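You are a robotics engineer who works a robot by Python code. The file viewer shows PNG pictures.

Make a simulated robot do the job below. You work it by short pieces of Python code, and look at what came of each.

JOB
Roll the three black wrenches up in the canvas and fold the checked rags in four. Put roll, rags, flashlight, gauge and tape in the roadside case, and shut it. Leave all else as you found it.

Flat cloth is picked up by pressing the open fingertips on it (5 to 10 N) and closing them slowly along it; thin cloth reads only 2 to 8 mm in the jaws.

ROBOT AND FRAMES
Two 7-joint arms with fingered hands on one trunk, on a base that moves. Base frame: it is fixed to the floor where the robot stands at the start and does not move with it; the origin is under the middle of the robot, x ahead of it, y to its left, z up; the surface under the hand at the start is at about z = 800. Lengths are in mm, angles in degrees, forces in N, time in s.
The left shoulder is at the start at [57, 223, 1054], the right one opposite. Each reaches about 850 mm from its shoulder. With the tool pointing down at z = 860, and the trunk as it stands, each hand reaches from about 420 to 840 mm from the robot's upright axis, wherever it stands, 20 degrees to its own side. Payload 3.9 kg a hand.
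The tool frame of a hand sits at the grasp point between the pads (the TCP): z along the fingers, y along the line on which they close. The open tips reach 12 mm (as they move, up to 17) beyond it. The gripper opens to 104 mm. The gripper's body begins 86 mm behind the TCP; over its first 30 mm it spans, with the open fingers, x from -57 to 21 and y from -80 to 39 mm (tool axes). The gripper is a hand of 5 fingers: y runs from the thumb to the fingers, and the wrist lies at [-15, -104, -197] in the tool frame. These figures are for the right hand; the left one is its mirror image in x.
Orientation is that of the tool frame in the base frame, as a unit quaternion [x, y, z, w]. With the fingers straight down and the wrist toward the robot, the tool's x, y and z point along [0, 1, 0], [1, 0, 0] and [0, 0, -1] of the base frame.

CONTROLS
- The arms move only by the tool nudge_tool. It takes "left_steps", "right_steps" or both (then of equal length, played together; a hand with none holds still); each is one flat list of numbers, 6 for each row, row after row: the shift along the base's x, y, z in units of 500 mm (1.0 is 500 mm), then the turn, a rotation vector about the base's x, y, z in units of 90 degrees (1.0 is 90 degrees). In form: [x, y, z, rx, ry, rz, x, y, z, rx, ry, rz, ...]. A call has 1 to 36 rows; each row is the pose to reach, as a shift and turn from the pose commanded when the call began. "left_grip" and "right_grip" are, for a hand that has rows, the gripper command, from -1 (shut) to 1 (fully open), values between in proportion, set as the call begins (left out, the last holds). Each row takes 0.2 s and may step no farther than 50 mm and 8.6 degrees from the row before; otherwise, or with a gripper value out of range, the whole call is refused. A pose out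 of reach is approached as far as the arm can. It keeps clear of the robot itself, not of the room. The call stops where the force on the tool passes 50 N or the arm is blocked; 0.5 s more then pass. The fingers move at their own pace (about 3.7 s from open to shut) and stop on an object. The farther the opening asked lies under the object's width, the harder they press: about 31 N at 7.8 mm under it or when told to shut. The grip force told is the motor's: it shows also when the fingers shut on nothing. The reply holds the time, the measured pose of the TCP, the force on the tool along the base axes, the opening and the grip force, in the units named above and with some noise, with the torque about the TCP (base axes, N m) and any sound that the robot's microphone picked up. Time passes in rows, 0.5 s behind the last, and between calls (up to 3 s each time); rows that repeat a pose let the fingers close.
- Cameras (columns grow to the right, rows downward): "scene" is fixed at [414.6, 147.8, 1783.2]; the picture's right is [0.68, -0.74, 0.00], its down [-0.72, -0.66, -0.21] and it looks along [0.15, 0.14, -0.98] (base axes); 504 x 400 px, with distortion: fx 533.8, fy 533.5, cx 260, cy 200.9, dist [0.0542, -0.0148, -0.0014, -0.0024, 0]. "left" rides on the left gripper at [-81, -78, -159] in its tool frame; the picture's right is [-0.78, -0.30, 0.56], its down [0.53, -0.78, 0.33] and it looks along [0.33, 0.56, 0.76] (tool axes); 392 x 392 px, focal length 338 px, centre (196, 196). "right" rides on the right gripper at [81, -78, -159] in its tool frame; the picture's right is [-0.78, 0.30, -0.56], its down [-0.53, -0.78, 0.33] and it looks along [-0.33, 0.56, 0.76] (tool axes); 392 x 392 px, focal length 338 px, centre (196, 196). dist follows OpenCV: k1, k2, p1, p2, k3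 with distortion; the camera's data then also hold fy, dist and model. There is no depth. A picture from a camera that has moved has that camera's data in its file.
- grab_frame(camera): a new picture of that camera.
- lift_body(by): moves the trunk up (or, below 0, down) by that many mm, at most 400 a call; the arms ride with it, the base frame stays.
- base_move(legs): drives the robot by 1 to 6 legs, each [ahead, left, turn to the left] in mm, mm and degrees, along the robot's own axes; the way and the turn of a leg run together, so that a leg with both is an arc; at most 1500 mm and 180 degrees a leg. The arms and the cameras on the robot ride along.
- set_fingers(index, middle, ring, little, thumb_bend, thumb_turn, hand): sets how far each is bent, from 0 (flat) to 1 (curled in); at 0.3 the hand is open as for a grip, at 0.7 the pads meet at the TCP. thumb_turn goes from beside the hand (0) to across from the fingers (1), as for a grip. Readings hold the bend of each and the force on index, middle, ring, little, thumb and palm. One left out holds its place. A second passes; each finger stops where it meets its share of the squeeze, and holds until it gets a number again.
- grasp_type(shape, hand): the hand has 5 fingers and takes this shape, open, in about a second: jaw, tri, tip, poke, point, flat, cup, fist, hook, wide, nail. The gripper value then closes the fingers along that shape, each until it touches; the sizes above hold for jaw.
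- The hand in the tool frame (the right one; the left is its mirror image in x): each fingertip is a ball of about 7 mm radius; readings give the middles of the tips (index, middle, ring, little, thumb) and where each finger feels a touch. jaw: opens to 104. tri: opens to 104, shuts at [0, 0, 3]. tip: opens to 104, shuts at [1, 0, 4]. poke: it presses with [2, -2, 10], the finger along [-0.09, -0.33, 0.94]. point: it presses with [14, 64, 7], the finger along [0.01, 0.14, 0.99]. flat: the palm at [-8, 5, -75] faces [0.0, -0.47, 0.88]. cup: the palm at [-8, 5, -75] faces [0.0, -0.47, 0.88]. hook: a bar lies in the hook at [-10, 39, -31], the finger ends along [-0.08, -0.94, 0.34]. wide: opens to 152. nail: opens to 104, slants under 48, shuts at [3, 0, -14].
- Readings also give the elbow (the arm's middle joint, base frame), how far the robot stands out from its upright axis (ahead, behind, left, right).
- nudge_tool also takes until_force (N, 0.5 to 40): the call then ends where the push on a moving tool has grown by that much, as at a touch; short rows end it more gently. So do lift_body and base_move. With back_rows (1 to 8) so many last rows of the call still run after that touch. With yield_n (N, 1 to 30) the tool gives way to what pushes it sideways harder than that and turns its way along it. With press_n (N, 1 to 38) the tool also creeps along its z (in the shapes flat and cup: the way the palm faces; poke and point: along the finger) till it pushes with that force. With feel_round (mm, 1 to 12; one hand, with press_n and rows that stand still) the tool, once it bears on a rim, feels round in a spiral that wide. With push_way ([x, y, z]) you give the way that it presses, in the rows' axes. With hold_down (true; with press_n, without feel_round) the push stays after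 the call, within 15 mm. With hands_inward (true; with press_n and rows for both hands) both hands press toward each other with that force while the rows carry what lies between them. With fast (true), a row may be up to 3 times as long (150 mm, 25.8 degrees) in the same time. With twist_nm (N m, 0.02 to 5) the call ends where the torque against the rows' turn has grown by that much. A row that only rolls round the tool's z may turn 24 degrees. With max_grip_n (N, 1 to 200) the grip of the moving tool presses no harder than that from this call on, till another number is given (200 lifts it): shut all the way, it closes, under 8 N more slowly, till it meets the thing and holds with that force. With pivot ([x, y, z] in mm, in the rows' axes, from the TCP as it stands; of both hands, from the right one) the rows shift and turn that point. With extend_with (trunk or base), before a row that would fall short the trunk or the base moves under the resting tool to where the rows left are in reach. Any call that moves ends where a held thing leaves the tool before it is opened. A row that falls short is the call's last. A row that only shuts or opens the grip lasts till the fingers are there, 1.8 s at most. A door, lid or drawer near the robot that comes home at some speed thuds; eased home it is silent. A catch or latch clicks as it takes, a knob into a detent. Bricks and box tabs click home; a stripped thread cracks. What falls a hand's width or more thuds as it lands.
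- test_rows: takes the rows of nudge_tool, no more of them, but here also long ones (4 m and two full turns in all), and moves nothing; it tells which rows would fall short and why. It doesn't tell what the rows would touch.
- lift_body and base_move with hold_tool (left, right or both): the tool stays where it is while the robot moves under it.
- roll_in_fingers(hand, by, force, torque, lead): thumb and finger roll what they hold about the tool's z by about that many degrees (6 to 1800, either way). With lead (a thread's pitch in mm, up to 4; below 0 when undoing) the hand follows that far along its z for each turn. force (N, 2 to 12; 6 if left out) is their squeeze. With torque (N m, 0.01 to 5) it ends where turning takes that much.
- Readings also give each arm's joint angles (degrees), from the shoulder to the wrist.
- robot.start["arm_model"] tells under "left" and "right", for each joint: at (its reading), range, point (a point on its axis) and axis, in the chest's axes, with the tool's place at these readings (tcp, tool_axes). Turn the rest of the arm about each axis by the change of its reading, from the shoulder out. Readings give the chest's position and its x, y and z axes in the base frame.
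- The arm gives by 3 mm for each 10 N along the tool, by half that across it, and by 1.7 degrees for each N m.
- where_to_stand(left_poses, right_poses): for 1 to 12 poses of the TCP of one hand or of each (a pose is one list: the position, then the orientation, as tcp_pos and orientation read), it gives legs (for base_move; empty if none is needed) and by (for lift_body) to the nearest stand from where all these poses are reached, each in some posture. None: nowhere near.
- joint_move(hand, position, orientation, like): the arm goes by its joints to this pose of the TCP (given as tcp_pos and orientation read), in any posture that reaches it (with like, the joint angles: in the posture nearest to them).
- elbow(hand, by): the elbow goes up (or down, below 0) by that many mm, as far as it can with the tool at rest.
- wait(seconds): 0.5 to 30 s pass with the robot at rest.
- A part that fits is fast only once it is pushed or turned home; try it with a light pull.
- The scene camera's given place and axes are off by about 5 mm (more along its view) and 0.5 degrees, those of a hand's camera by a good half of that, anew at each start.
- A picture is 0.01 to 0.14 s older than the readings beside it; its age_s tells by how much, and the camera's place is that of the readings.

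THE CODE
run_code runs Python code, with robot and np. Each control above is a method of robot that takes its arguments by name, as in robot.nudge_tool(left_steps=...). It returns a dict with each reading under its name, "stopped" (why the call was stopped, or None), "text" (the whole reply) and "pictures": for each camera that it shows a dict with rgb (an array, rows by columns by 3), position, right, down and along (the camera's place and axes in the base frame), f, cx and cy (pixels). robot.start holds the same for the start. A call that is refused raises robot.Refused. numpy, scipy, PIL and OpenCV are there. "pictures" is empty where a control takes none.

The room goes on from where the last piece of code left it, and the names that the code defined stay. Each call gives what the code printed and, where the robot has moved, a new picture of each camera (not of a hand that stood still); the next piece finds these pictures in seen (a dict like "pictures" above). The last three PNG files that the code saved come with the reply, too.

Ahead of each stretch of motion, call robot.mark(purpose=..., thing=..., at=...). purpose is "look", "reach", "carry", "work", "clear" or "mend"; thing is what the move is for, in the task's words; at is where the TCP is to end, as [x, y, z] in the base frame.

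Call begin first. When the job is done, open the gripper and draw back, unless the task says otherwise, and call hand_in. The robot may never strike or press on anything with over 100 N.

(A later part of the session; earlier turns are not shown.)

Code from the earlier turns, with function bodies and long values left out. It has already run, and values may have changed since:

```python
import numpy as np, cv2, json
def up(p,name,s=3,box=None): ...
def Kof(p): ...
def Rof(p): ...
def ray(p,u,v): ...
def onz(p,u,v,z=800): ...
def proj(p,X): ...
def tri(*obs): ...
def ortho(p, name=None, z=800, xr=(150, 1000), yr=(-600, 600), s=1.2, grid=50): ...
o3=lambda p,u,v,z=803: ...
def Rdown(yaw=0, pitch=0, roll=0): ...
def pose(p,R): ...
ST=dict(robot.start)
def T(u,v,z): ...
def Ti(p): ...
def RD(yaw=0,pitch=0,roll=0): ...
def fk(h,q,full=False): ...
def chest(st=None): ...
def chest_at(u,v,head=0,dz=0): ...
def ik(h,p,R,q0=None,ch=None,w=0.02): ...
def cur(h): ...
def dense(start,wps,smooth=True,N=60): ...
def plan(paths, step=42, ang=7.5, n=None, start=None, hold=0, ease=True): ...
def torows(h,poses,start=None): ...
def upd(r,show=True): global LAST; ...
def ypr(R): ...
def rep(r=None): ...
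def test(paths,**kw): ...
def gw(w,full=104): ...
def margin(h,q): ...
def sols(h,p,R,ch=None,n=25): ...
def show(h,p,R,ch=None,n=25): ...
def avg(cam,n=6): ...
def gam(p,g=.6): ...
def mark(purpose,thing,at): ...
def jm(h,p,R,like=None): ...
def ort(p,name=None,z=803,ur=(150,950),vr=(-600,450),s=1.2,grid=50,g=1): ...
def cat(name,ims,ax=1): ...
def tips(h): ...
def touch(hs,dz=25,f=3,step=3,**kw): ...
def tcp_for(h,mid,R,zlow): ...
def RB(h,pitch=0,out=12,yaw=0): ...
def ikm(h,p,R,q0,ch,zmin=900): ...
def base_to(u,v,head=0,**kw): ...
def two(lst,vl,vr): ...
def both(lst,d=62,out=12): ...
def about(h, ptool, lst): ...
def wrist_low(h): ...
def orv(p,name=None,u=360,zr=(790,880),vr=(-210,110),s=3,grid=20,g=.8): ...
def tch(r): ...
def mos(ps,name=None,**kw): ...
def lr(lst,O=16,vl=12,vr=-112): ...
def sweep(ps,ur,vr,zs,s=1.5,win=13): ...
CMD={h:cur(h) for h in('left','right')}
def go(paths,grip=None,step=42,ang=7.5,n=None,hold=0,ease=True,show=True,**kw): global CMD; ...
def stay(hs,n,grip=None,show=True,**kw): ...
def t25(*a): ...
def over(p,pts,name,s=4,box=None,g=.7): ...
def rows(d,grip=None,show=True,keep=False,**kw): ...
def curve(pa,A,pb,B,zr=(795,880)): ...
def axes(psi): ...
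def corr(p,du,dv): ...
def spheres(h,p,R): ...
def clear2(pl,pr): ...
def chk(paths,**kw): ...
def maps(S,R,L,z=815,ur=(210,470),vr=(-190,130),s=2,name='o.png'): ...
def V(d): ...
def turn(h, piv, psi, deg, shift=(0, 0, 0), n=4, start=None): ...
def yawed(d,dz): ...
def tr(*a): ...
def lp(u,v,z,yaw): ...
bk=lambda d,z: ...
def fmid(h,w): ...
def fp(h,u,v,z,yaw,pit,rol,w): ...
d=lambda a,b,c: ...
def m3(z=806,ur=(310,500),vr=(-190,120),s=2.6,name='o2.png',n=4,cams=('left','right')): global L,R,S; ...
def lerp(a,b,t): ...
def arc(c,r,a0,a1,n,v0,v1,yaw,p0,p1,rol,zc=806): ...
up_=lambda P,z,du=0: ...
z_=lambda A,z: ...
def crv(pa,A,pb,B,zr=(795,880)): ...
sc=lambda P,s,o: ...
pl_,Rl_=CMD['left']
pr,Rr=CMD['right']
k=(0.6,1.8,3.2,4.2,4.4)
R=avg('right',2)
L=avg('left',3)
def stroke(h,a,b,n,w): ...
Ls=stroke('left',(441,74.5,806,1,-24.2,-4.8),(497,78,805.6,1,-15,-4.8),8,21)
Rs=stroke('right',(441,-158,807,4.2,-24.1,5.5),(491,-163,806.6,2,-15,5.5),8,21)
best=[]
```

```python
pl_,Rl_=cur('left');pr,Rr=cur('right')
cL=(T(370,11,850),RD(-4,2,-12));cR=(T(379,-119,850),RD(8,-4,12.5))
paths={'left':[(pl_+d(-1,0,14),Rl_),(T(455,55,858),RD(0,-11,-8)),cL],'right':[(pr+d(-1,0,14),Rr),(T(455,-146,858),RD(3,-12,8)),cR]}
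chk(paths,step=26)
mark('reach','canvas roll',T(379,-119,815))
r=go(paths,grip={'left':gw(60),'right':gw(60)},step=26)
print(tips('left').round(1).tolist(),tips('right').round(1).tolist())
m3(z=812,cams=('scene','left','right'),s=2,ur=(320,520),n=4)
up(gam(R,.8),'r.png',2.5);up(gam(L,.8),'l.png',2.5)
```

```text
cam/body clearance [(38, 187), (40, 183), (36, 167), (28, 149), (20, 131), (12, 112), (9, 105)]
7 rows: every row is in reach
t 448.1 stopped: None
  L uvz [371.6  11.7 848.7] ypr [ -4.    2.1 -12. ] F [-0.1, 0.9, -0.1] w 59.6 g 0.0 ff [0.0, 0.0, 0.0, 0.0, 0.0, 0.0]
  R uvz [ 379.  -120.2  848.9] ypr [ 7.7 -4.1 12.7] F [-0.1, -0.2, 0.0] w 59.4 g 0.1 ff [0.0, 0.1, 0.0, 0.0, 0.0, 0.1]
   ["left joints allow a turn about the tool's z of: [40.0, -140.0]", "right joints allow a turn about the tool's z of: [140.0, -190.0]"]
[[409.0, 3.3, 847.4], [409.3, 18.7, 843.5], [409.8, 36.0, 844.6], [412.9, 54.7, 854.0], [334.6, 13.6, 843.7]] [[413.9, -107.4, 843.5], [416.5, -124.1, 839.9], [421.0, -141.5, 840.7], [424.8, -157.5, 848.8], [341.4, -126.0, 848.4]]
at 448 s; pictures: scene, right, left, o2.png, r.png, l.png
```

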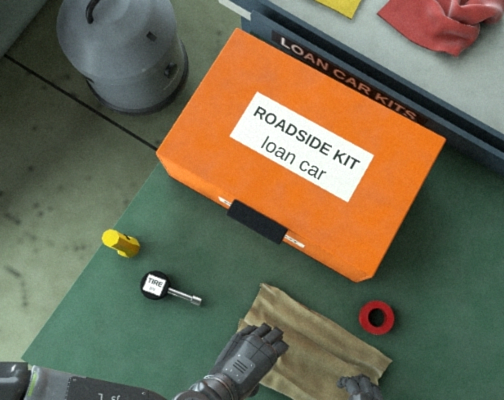

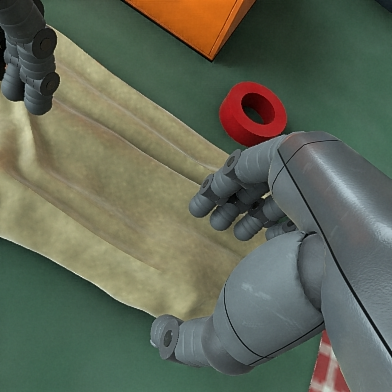

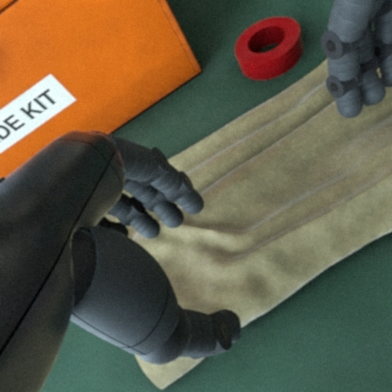

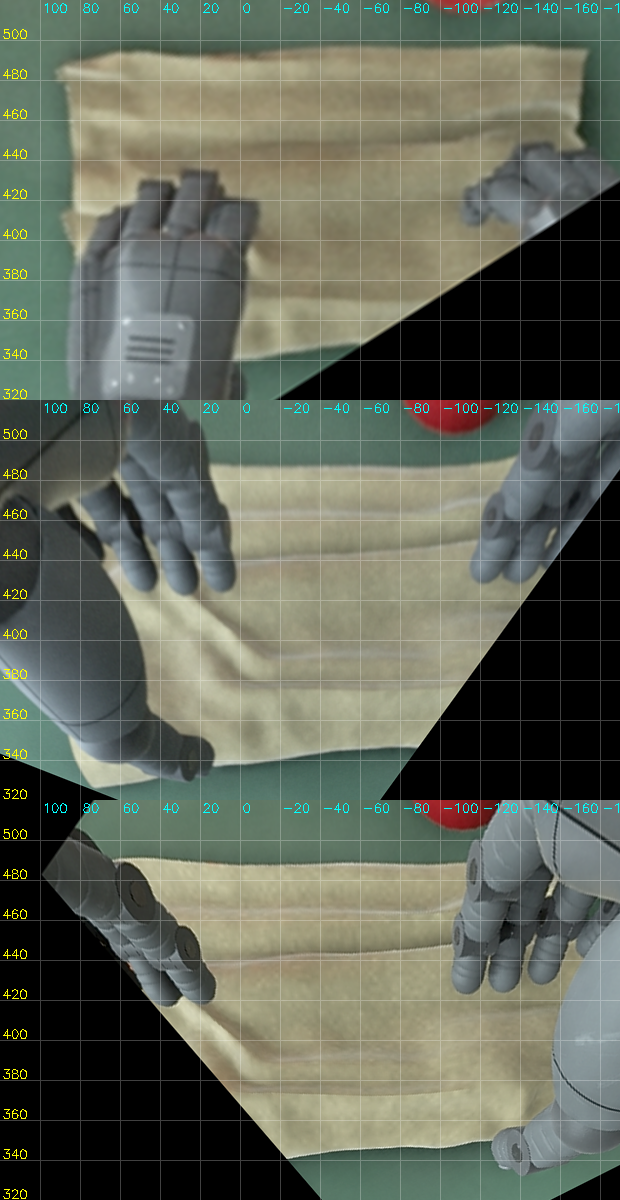

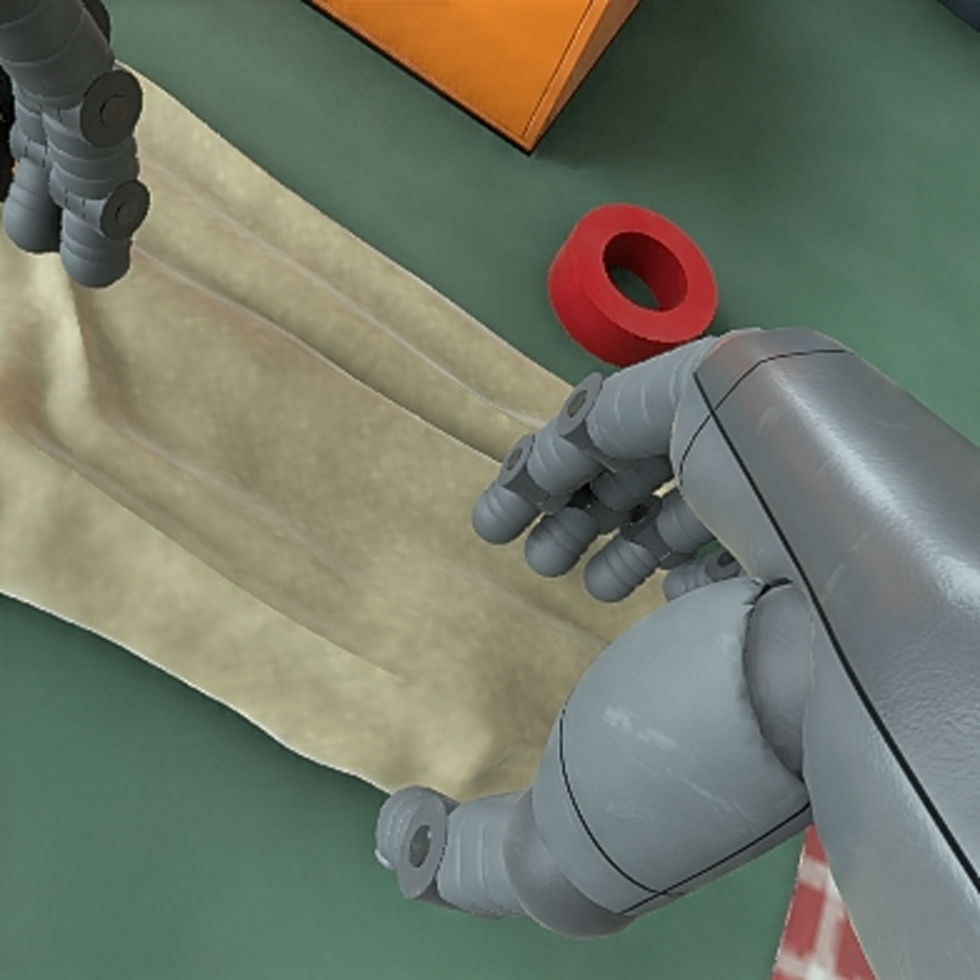

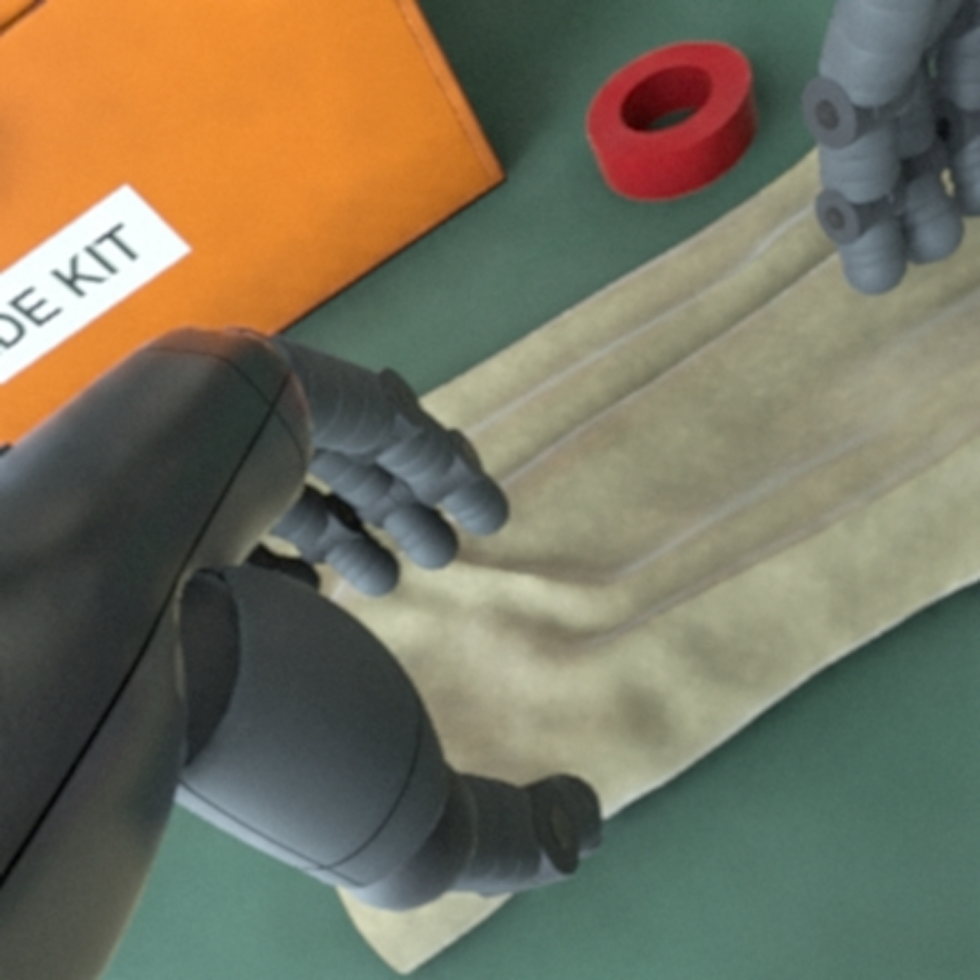

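```python
aL=(T(375.5,7,820),RD(-5,3,-13));aR=(T(379,-120,822),RD(8,-3,12.5))
print(clear2(aL,aR))
r=go({'left':[aL],'right':[aR]},grip={'left':gw(73),'right':gw(62)},step=12,show=False)
print(tips('left').round(1).tolist(),tips('right').round(1).tolist(),ST['left_ft_force'],ST['right_ft_force'])
pl_,Rl_=cur('left');pr,Rr=cur('right')
zl=808.3-tips('left')[[1,2,4],2].min();zr=808.6-tips('right')[[1,2,4],2].min()
r=rows({'left':[(pl_+d(0,0,zl*t),Rl_) for t in (.6,1,1)],'right':[(pr+d(0,0,zr*t),Rr) for t in (.6,1,1)]})
print(tips('left').round(1).tolist(),tips('right').round(1).tolist())
R=avg('right',2);L=avg('left',3)
up(gam(R,.8),'r.png',2.5);up(gam(L,.8),'l.png',2.5)
```

```text
(8, 102)
[[416.9, -2.6, 819.6], [419.8, 13.5, 815.7], [420.7, 30.1, 815.8], [423.8, 48.5, 825.0], [331.2, 10.1, 814.5]] [[415.5, -106.9, 816.7], [417.1, -124.4, 814.0], [421.2, -141.3, 814.0], [426.0, -157.3, 822.2], [340.4, -124.9, 820.0]] [-0.6, 1.0, -0.2] [-0.1, -0.2, 0.1]
t 450.1 stopped: None
  L uvz [375.    7.4 814.2] ypr [ -4.6   2.7 -12.9] F [-0.2, 1.3, 2.6] w 74.5 g 0.0 ff [0.1, 0.0, 0.1, 0.0, 2.4, 0.1]
  R uvz [ 379.1 -120.   816.9] ypr [ 8.  -3.  12.6] F [0.0, -0.1, 1.4] w 61.1 g 0.0 ff [0.1, 0.0, 0.0, 0.0, 0.0, 0.1]
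   ["left joints allow a turn about the tool's z of: [50.0, -120.0]", "right joints allow a turn about the tool's z of: [140.0, -190.0]"]
[[417.2, -2.2, 813.6], [420.1, 14.0, 809.7], [421.0, 30.5, 809.8], [423.7, 49.7, 821.1], [331.5, 10.5, 808.5]] [[415.5, -106.9, 812.1], [417.2, -123.9, 808.1], [421.2, -141.3, 809.4], [426.0, -157.3, 817.6], [340.4, -124.9, 815.4]]
at 450 s; pictures: scene, right, left, r.png, l.png
```

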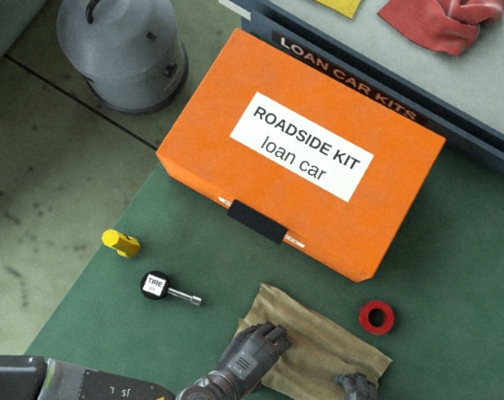

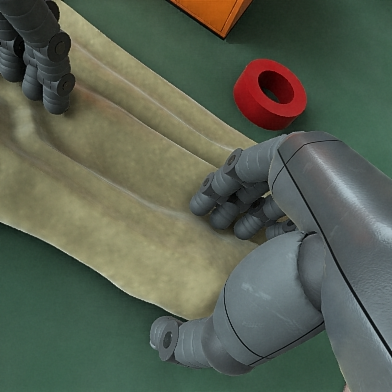

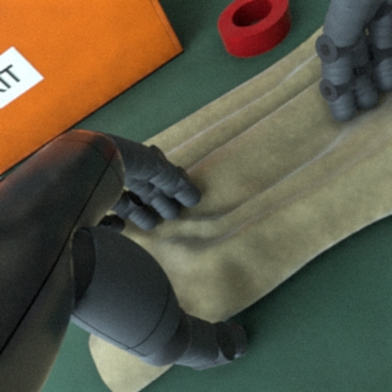

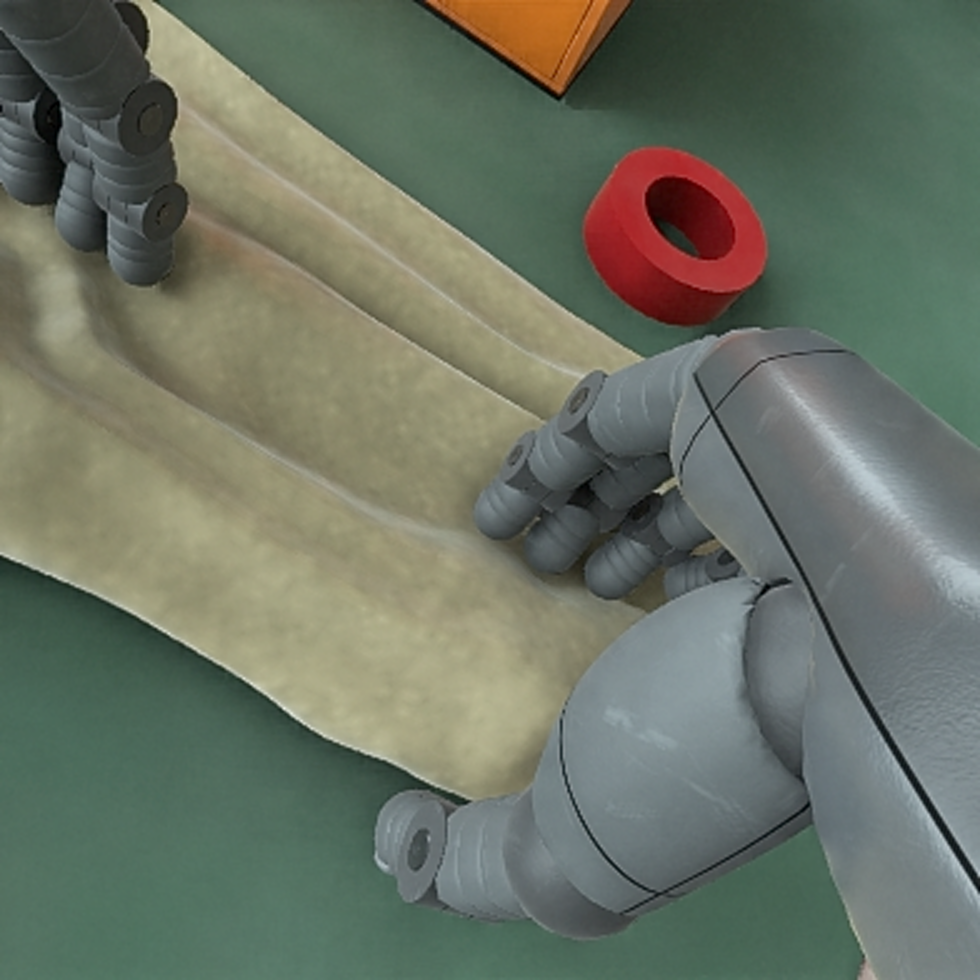

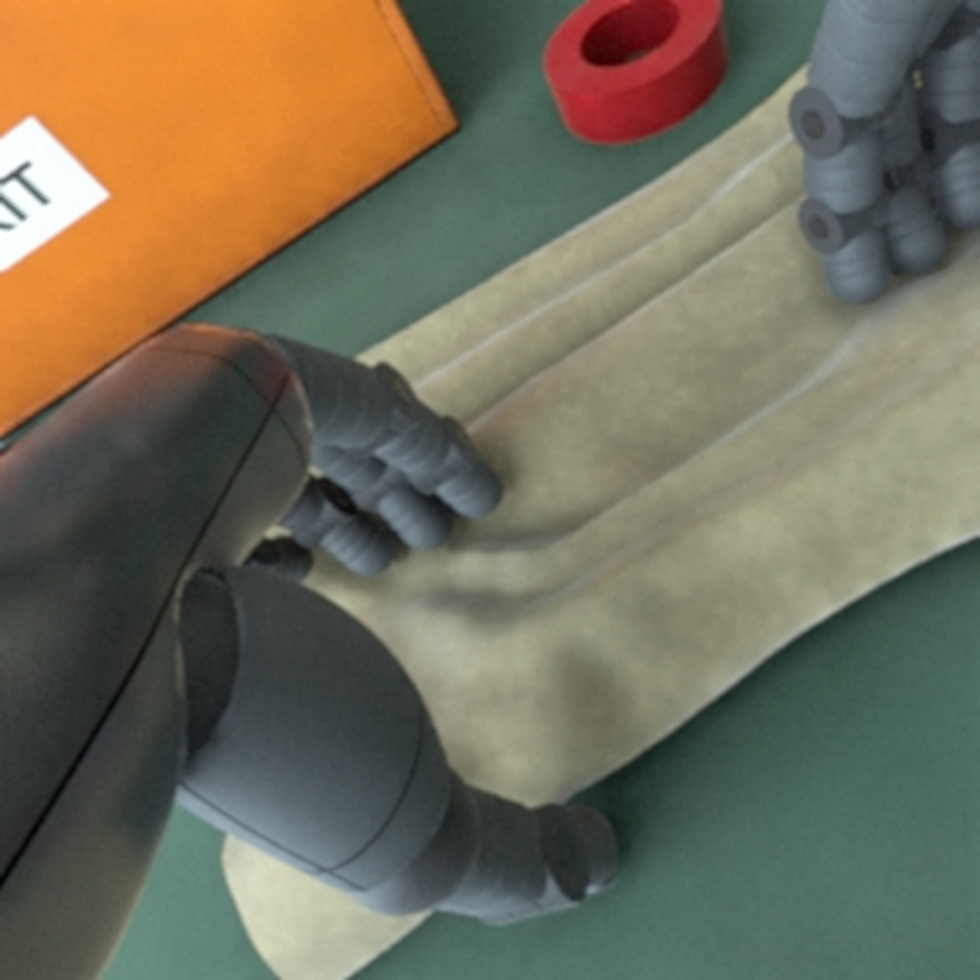

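```python
pl_,Rl_=CMD['left'];pr,Rr=CMD['right']
k=[.15,.3,.45,.6,.75,.9,1,1,1,1,1]
r=rows({'left':[(pl_+d(-7*t,0,0),Rl_) for t in k],'right':[(pr+d(-3*t,0,-1.5*t),RD(8,-3+3*t,12.5)) for t in k]},grip={'left':-1,'right':-1},keep=True,max_grip_n=18)
print(tips('left').round(1).tolist(),tips('right').round(1).tolist());tch(r)
m3(z=815,cams=('scene','left','right'),s=2,ur=(320,520),n=2)
up(gam(R,.8),'r.png',2.5);up(gam(L,.8),'l.png',2.5)
```

```text
t 452.9 stopped: None
  L uvz [368.1   6.8 815.3] ypr [ -4.9   3.1 -12.8] F [1.7, 0.7, 3.6] w 21.6 g 9.1 ff [0.0, 0.0, 0.0, 0.1, 0.0, 0.0]
  R uvz [ 375.5 -119.2  820. ] ypr [ 8.2  0.2 12.7] F [-2.8, -0.1, 10.4] w 19.7 g 5.0 ff [0.1, 0.1, 0.0, 0.0, 1.0, 0.0]
   ["left joints allow a turn about the tool's z of: [50.0, -120.0]", "right joints allow a turn about the tool's z of: [130.0, -40.0]"]
[[382.8, -1.1, 813.3], [382.1, 15.9, 808.6], [380.9, 32.7, 808.8], [374.2, 51.1, 818.0], [339.4, 8.5, 809.6]] [[379.9, -111.9, 817.8], [397.8, -126.0, 813.1], [388.7, -144.3, 811.9], [393.1, -162.2, 822.7], [356.4, -119.9, 818.3]]
['right_touch: [-, -, -, -, [0.3, -15.2, 6.8]]']
at 455 s; pictures: scene, right, left, o2.png, r.png, l.png
```

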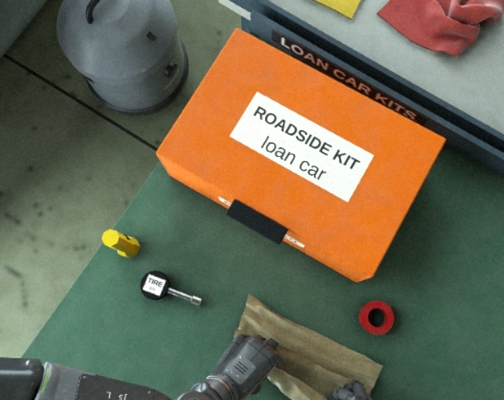

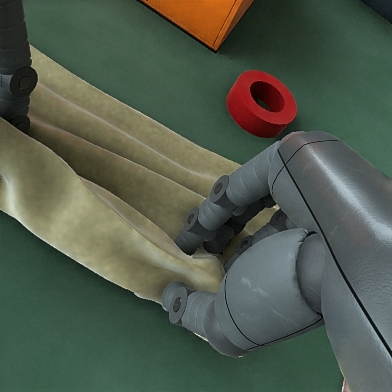

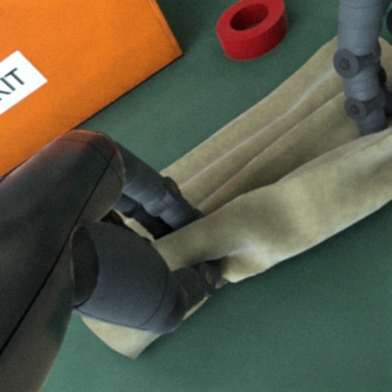

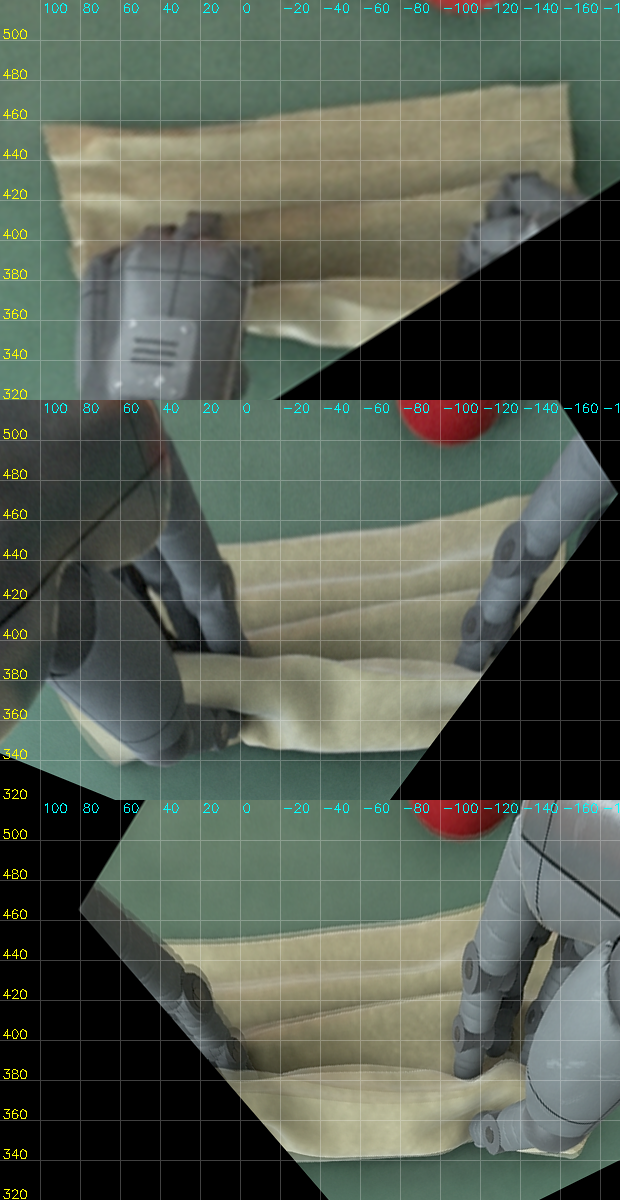

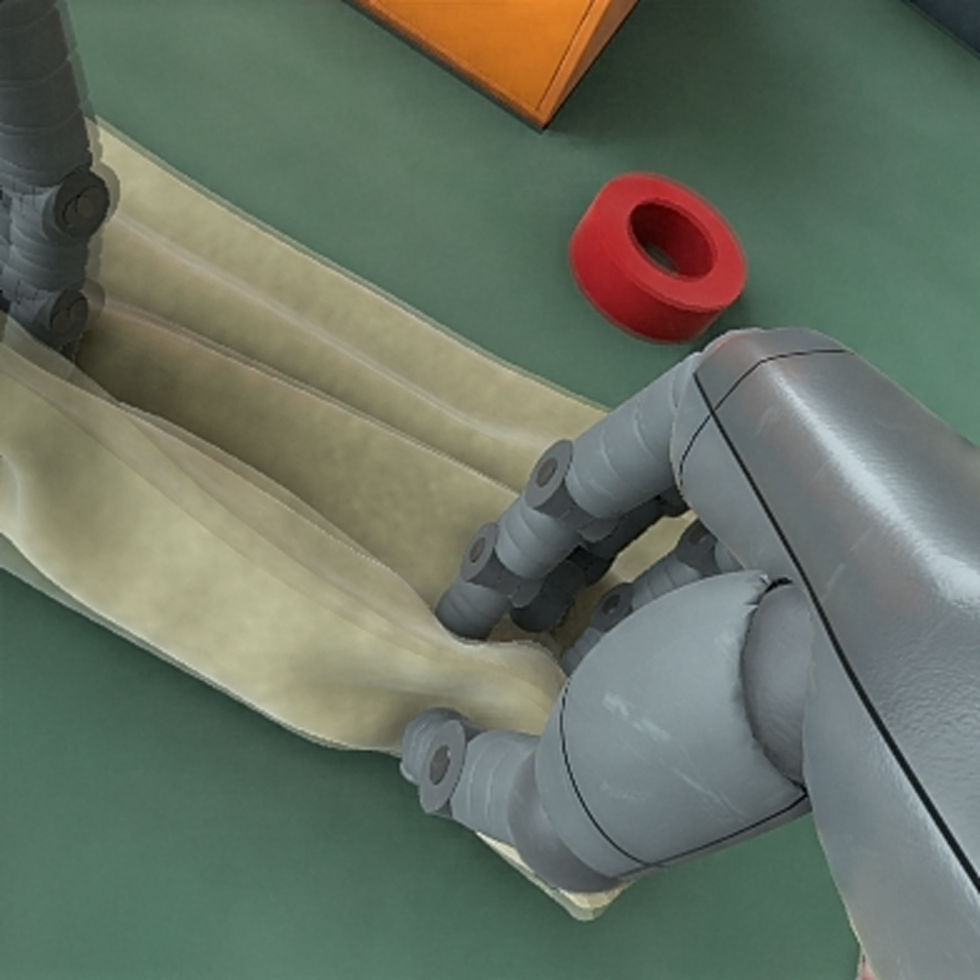

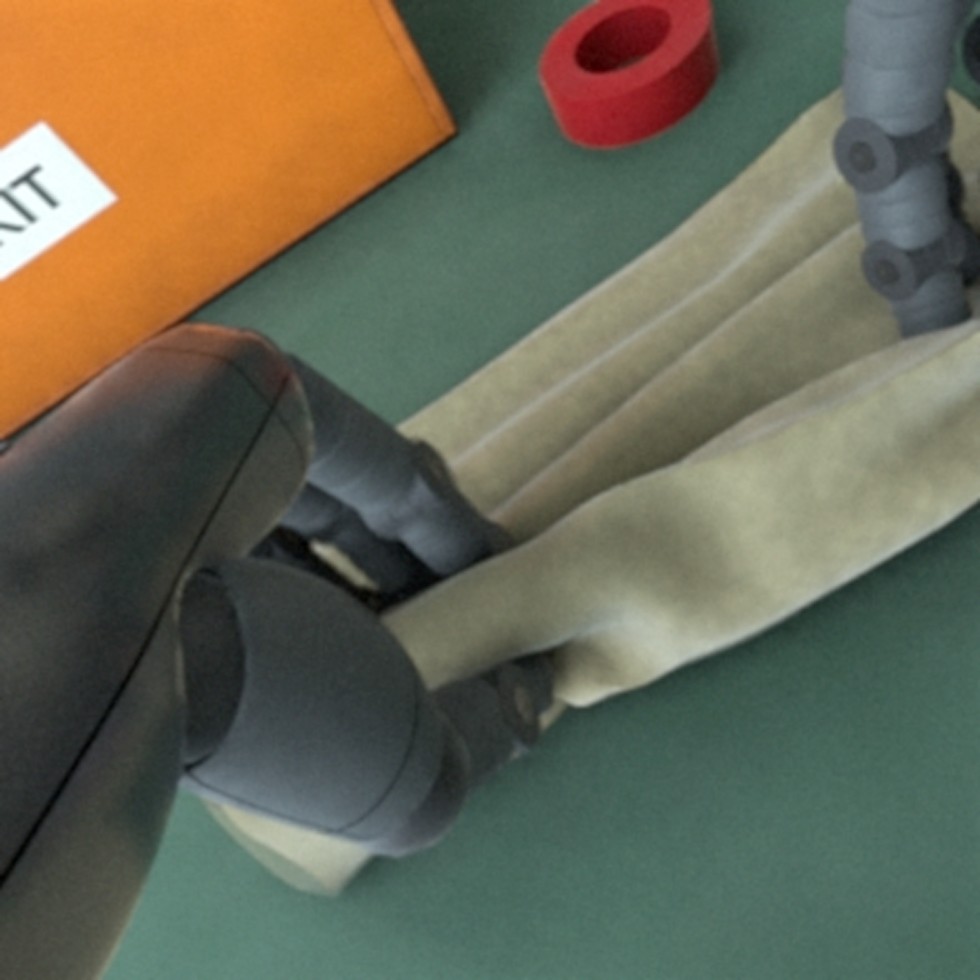

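```python
r=stay(['left','right'],4,-1,max_grip_n=200)
print(tips('left').round(1).tolist(),tips('right').round(1).tolist());tch(r)
R=avg('right',1);L=avg('left',2)
up(gam(R,.8),'r.png',2.5);up(gam(L,.8),'l.png',2.5)
```

```text
t 456.2 stopped: None
  L uvz [369.2   6.2 818.8] ypr [ -5.2   3.3 -12.8] F [1.0, 0.6, 9.7] w 1.7 g 30.9 ff [3.9, 5.6, 0.3, 0.0, 2.2, 0.0]
  R uvz [ 377.4 -119.4  820.5] ypr [ 8.2  0.4 12.6] F [2.5, 0.9, 9.9] w 18.7 g 5.2 ff [0.3, 0.5, 0.0, 0.1, 0.9, 0.1]
   ["left joints allow a turn about the tool's z of: [50.0, -120.0]", "right joints allow a turn about the tool's z of: [130.0, -40.0]"]
[[374.0, -0.9, 816.2], [376.6, 16.7, 813.4], [376.1, 32.9, 812.5], [375.5, 50.5, 821.6], [361.8, 4.6, 818.8]] [[385.3, -111.3, 818.0], [399.7, -127.0, 814.1], [388.4, -146.1, 814.3], [393.0, -162.1, 822.6], [358.3, -120.1, 818.8]]
['left_touch: [[-8.7, 7.2, -9.6], [13.6, 2.0, 8.3], -, -, [0.7, -7.9, 1.4]]', 'right_touch: [-, [-12.4, 17.0, 10.5], -, -, [0.4, -16.1, 8.0]]']
at 456 s; pictures: scene, left, r.png, l.png
```

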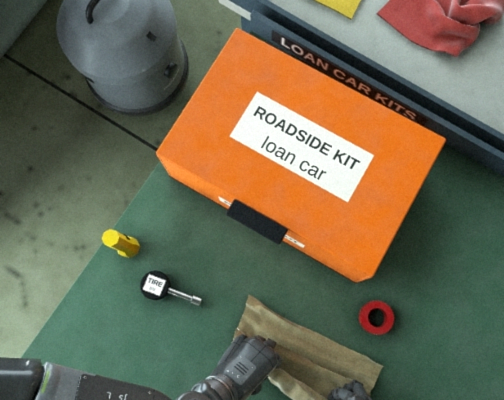

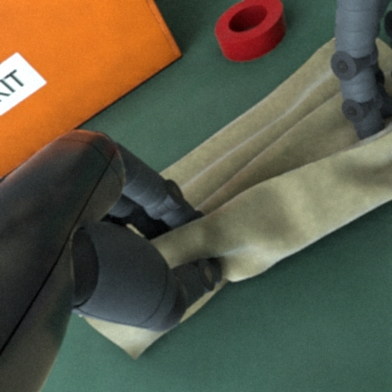

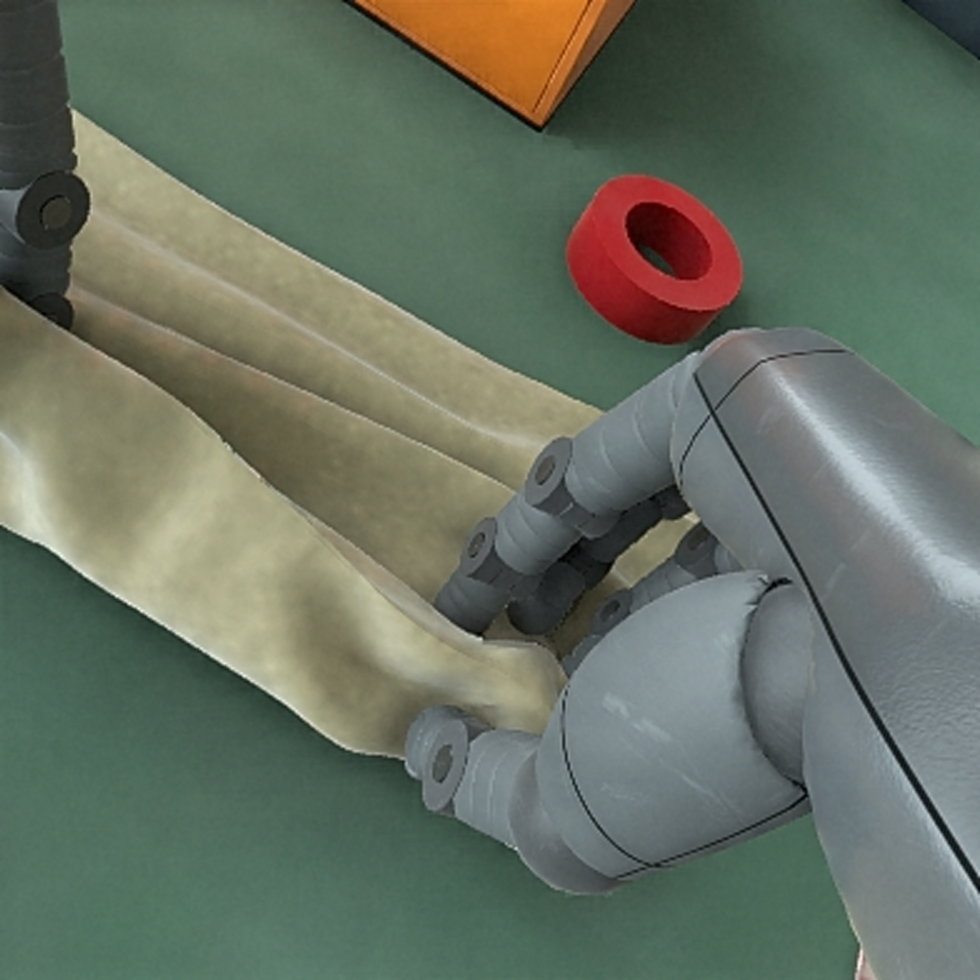

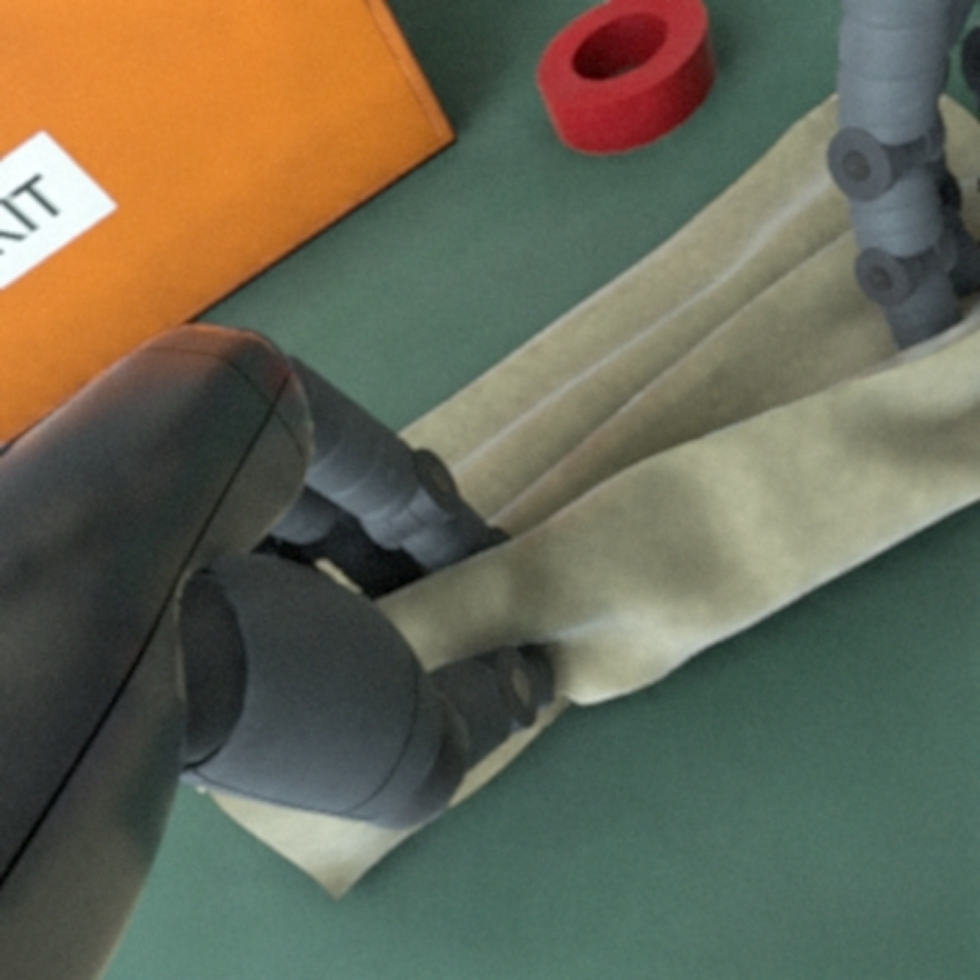

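```python
pr,Rr=CMD['right']
r=rows({'right':[(pr+d(0,0,z),Rr) for z in (2,4,5,5,5,5)]},grip={'right':-1},keep=True)
print(tips('left').round(1).tolist(),tips('right').round(1).tolist());tch(r)
R=avg('right',1)
up(gam(R,.8),'r.png',2.5)
```

```text
t 458.0 stopped: None
  L uvz [368.2   6.2 818.7] ypr [ -5.2   3.1 -12.9] F [-1.1, 0.6, 10.4] w 1.3 g 30.6 ff [4.2, 5.1, 0.0, 0.1, 3.8, 0.0]
  R uvz [ 376.1 -119.8  822.5] ypr [ 8.  -0.1 12.7] F [0.8, 0.5, 4.8] w 14.1 g 5.2 ff [0.3, 0.0, 0.0, 0.1, 0.8, 0.0]
   ["right joints allow a turn about the tool's z of: [130.0, -40.0]"]
[[373.0, -1.0, 816.1], [374.6, 18.1, 814.7], [373.4, 32.5, 813.9], [374.6, 50.5, 821.3], [361.0, 4.1, 817.0]] [[384.3, -111.6, 817.9], [392.2, -127.1, 815.9], [385.7, -145.4, 816.2], [390.3, -162.6, 824.1], [360.6, -121.4, 820.5]]
['left_touch: [[-7.8, 8.1, -8.7], [12.9, 1.4, 7.6], -, -, [2.4, -8.2, 5.4]]', 'right_touch: [-, -, -, -, [-0.1, -11.9, 8.4]]']
at 458 s; pictures: scene, right, r.png
```

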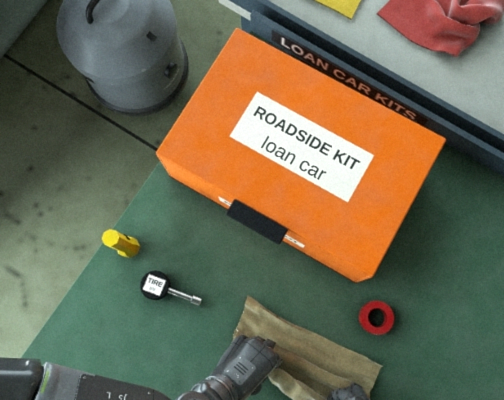

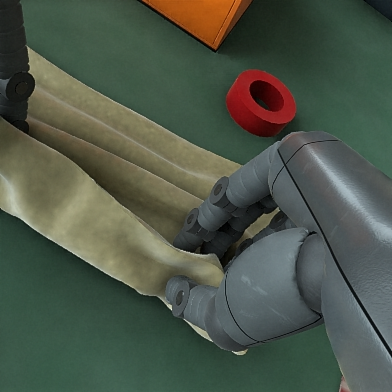

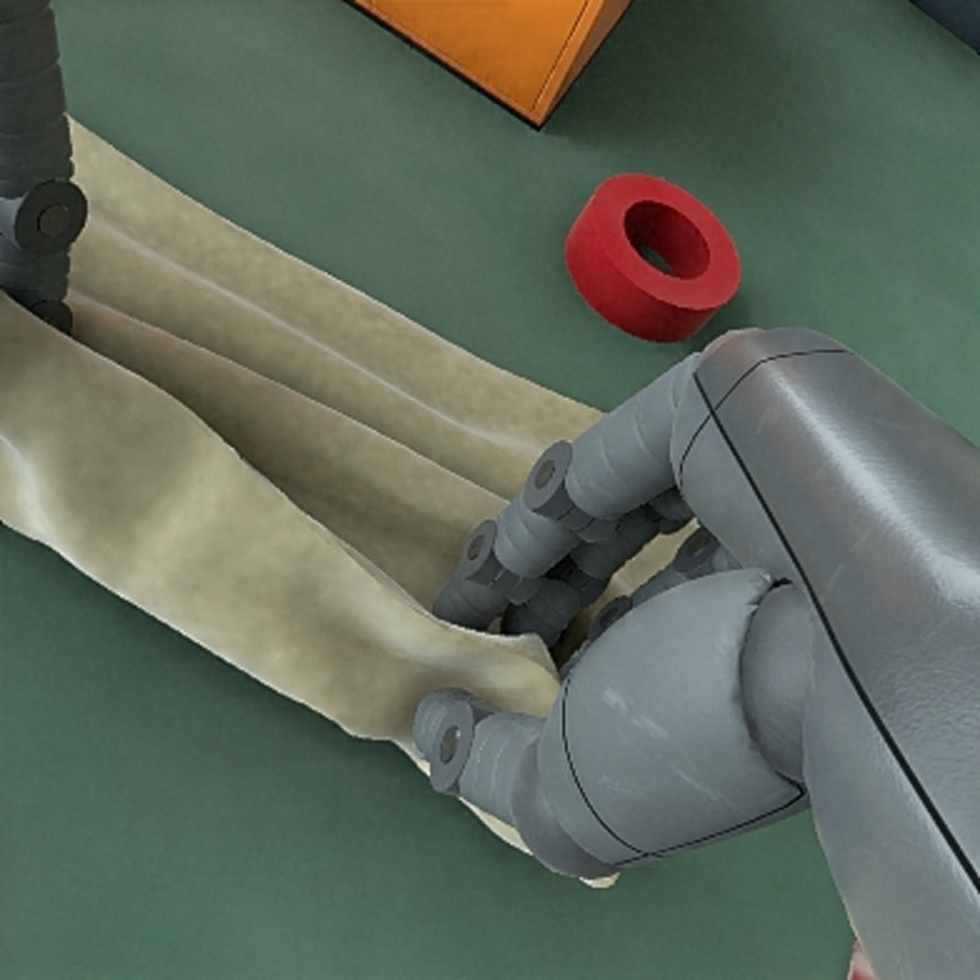

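```python
pr,Rr=CMD['right']
r=rows({'right':[(pr+d(0,0,z),Rr) for z in (2,3.5,4,4,4,4)]},grip={'right':-1},keep=True,max_grip_n=200)
print(tips('left').round(1).tolist(),tips('right').round(1).tolist());tch(r)
R=avg('right',1);L=avg('left',1)
up(gam(R,.8),'r.png',2.5);up(gam(L,.8),'l.png',2.5)
```

```text
t 459.8 stopped: None
  L uvz [368.1   6.2 818.7] ypr [ -5.2   3.1 -12.9] F [-1.5, 0.6, 10.3] w 1.1 g 30.6 ff [4.3, 5.2, 0.0, 0.1, 3.9, 0.0]
  R uvz [ 376.4 -119.6  826.1] ypr [ 7.9  0.2 12.3] F [1.4, 0.3, 4.1] w 7.8 g 4.9 ff [0.1, 0.0, 0.0, 0.0, 0.4, 0.0]
   ["right joints allow a turn about the tool's z of: [130.0, -200.0]"]
[[372.9, -0.9, 816.1], [374.5, 18.1, 814.7], [372.6, 32.7, 813.2], [374.5, 50.5, 821.3], [360.9, 4.2, 817.0]] [[381.3, -112.7, 823.8], [389.4, -128.0, 821.2], [383.0, -146.7, 819.5], [387.2, -164.0, 827.6], [363.9, -119.9, 824.6]]
['left_touch: [[-8.6, 7.7, -9.3], [13.5, 2.4, 8.3], -, -, [2.3, -7.7, 5.4]]', 'right_touch: [-, -, -, -, [-0.1, -7.9, 9.1]]']
at 460 s; pictures: scene, right, r.png, l.png
```

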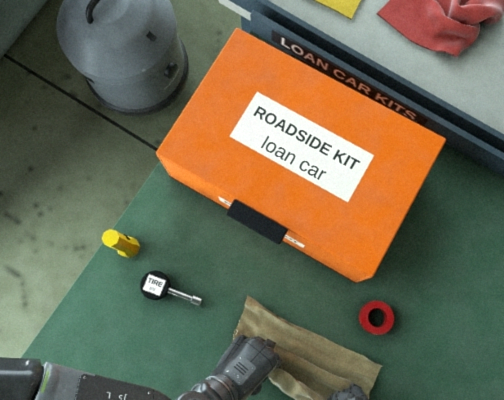

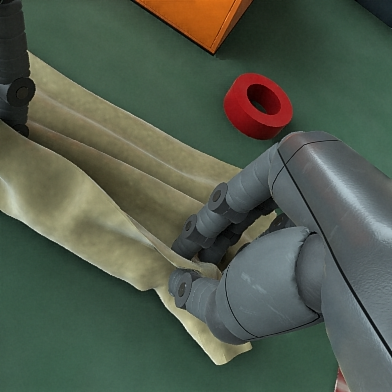

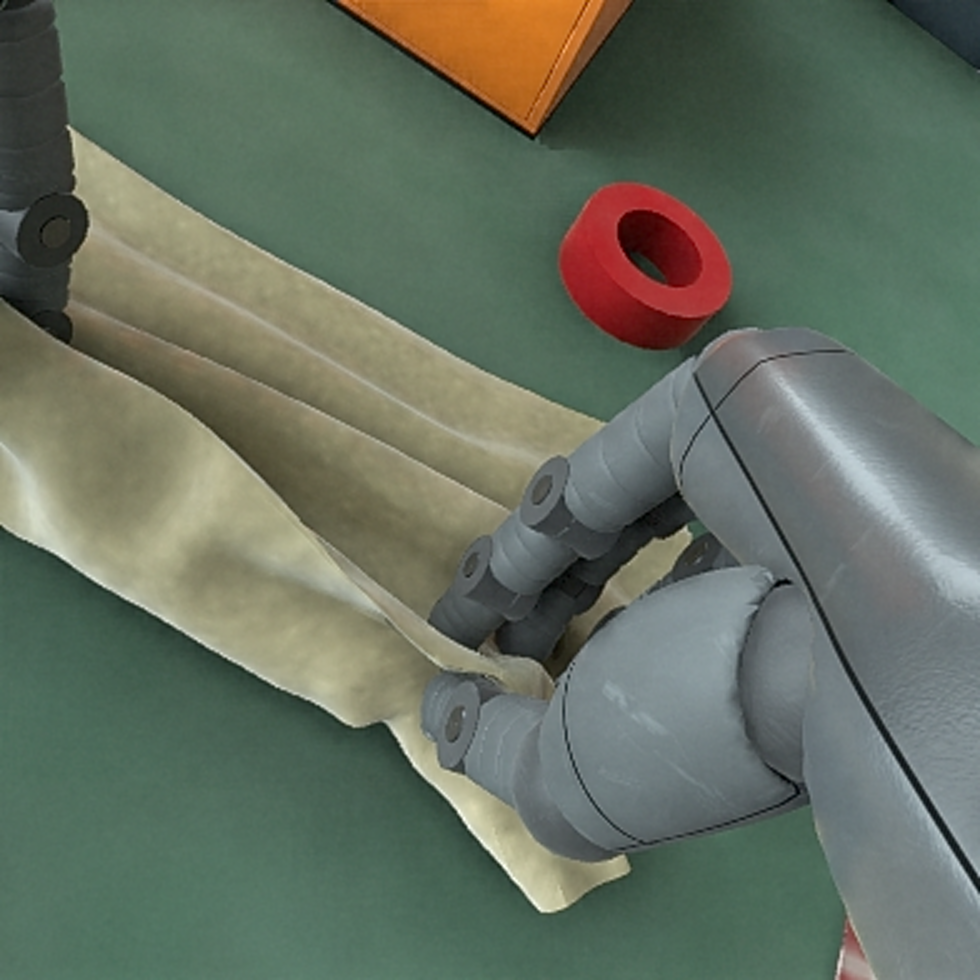

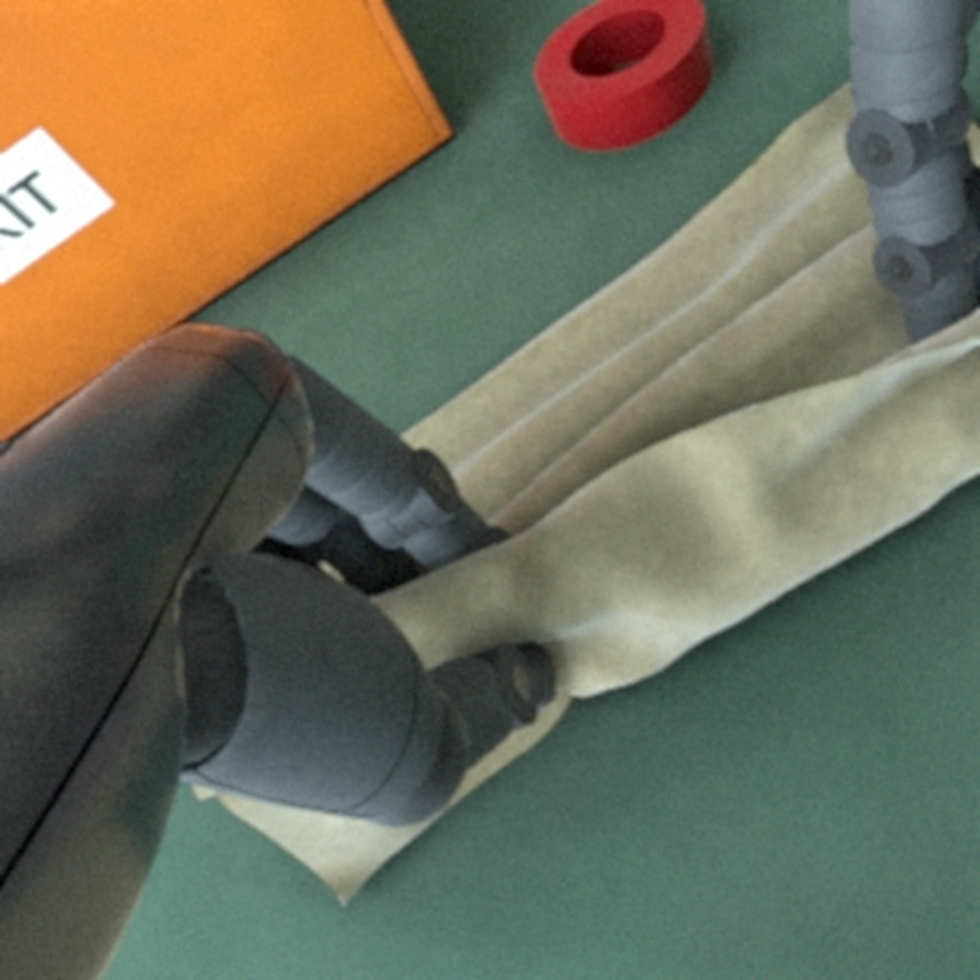

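```python
pr,Rr=CMD['right']
r=rows({'right':[(pr+d(0,0,z),Rr) for z in (2,3.5,4,4,4,4)]},grip={'right':-1},keep=True,max_grip_n=200)
print(tips('left').round(1).tolist(),tips('right').round(1).tolist());tch(r)
R=avg('right',1)
up(gam(R,.8),'r.png',2.5)
```

```text
t 461.5 stopped: None
  L uvz [368.    6.  818.7] ypr [ -5.3   3.1 -12.9] F [-1.6, 0.2, 10.8] w 1.1 g 31.1 ff [3.8, 5.3, 0.1, 0.3, 3.8, 0.0]
  R uvz [ 376.  -120.1  829.3] ypr [ 8.1  0.2 12.3] F [1.4, 1.3, 2.7] w 0.0 g 5.1 ff [0.1, 0.3, 0.0, 0.0, 0.2, 0.1]
   ["right joints allow a turn about the tool's z of: [130.0, -200.0]"]
[[372.8, -1.1, 816.1], [374.4, 17.9, 814.7], [372.6, 32.5, 813.2], [374.5, 50.3, 821.3], [360.8, 4.0, 817.0]] [[377.8, -112.0, 826.8], [385.3, -129.4, 822.9], [379.7, -146.3, 823.7], [384.3, -162.8, 831.5], [367.3, -121.2, 827.5]]
['left_touch: [[-9.2, 7.7, -9.4], [13.1, 2.6, 8.0], -, -, [1.8, -7.9, 6.6]]']
at 462 s; pictures: scene, right, r.png
```

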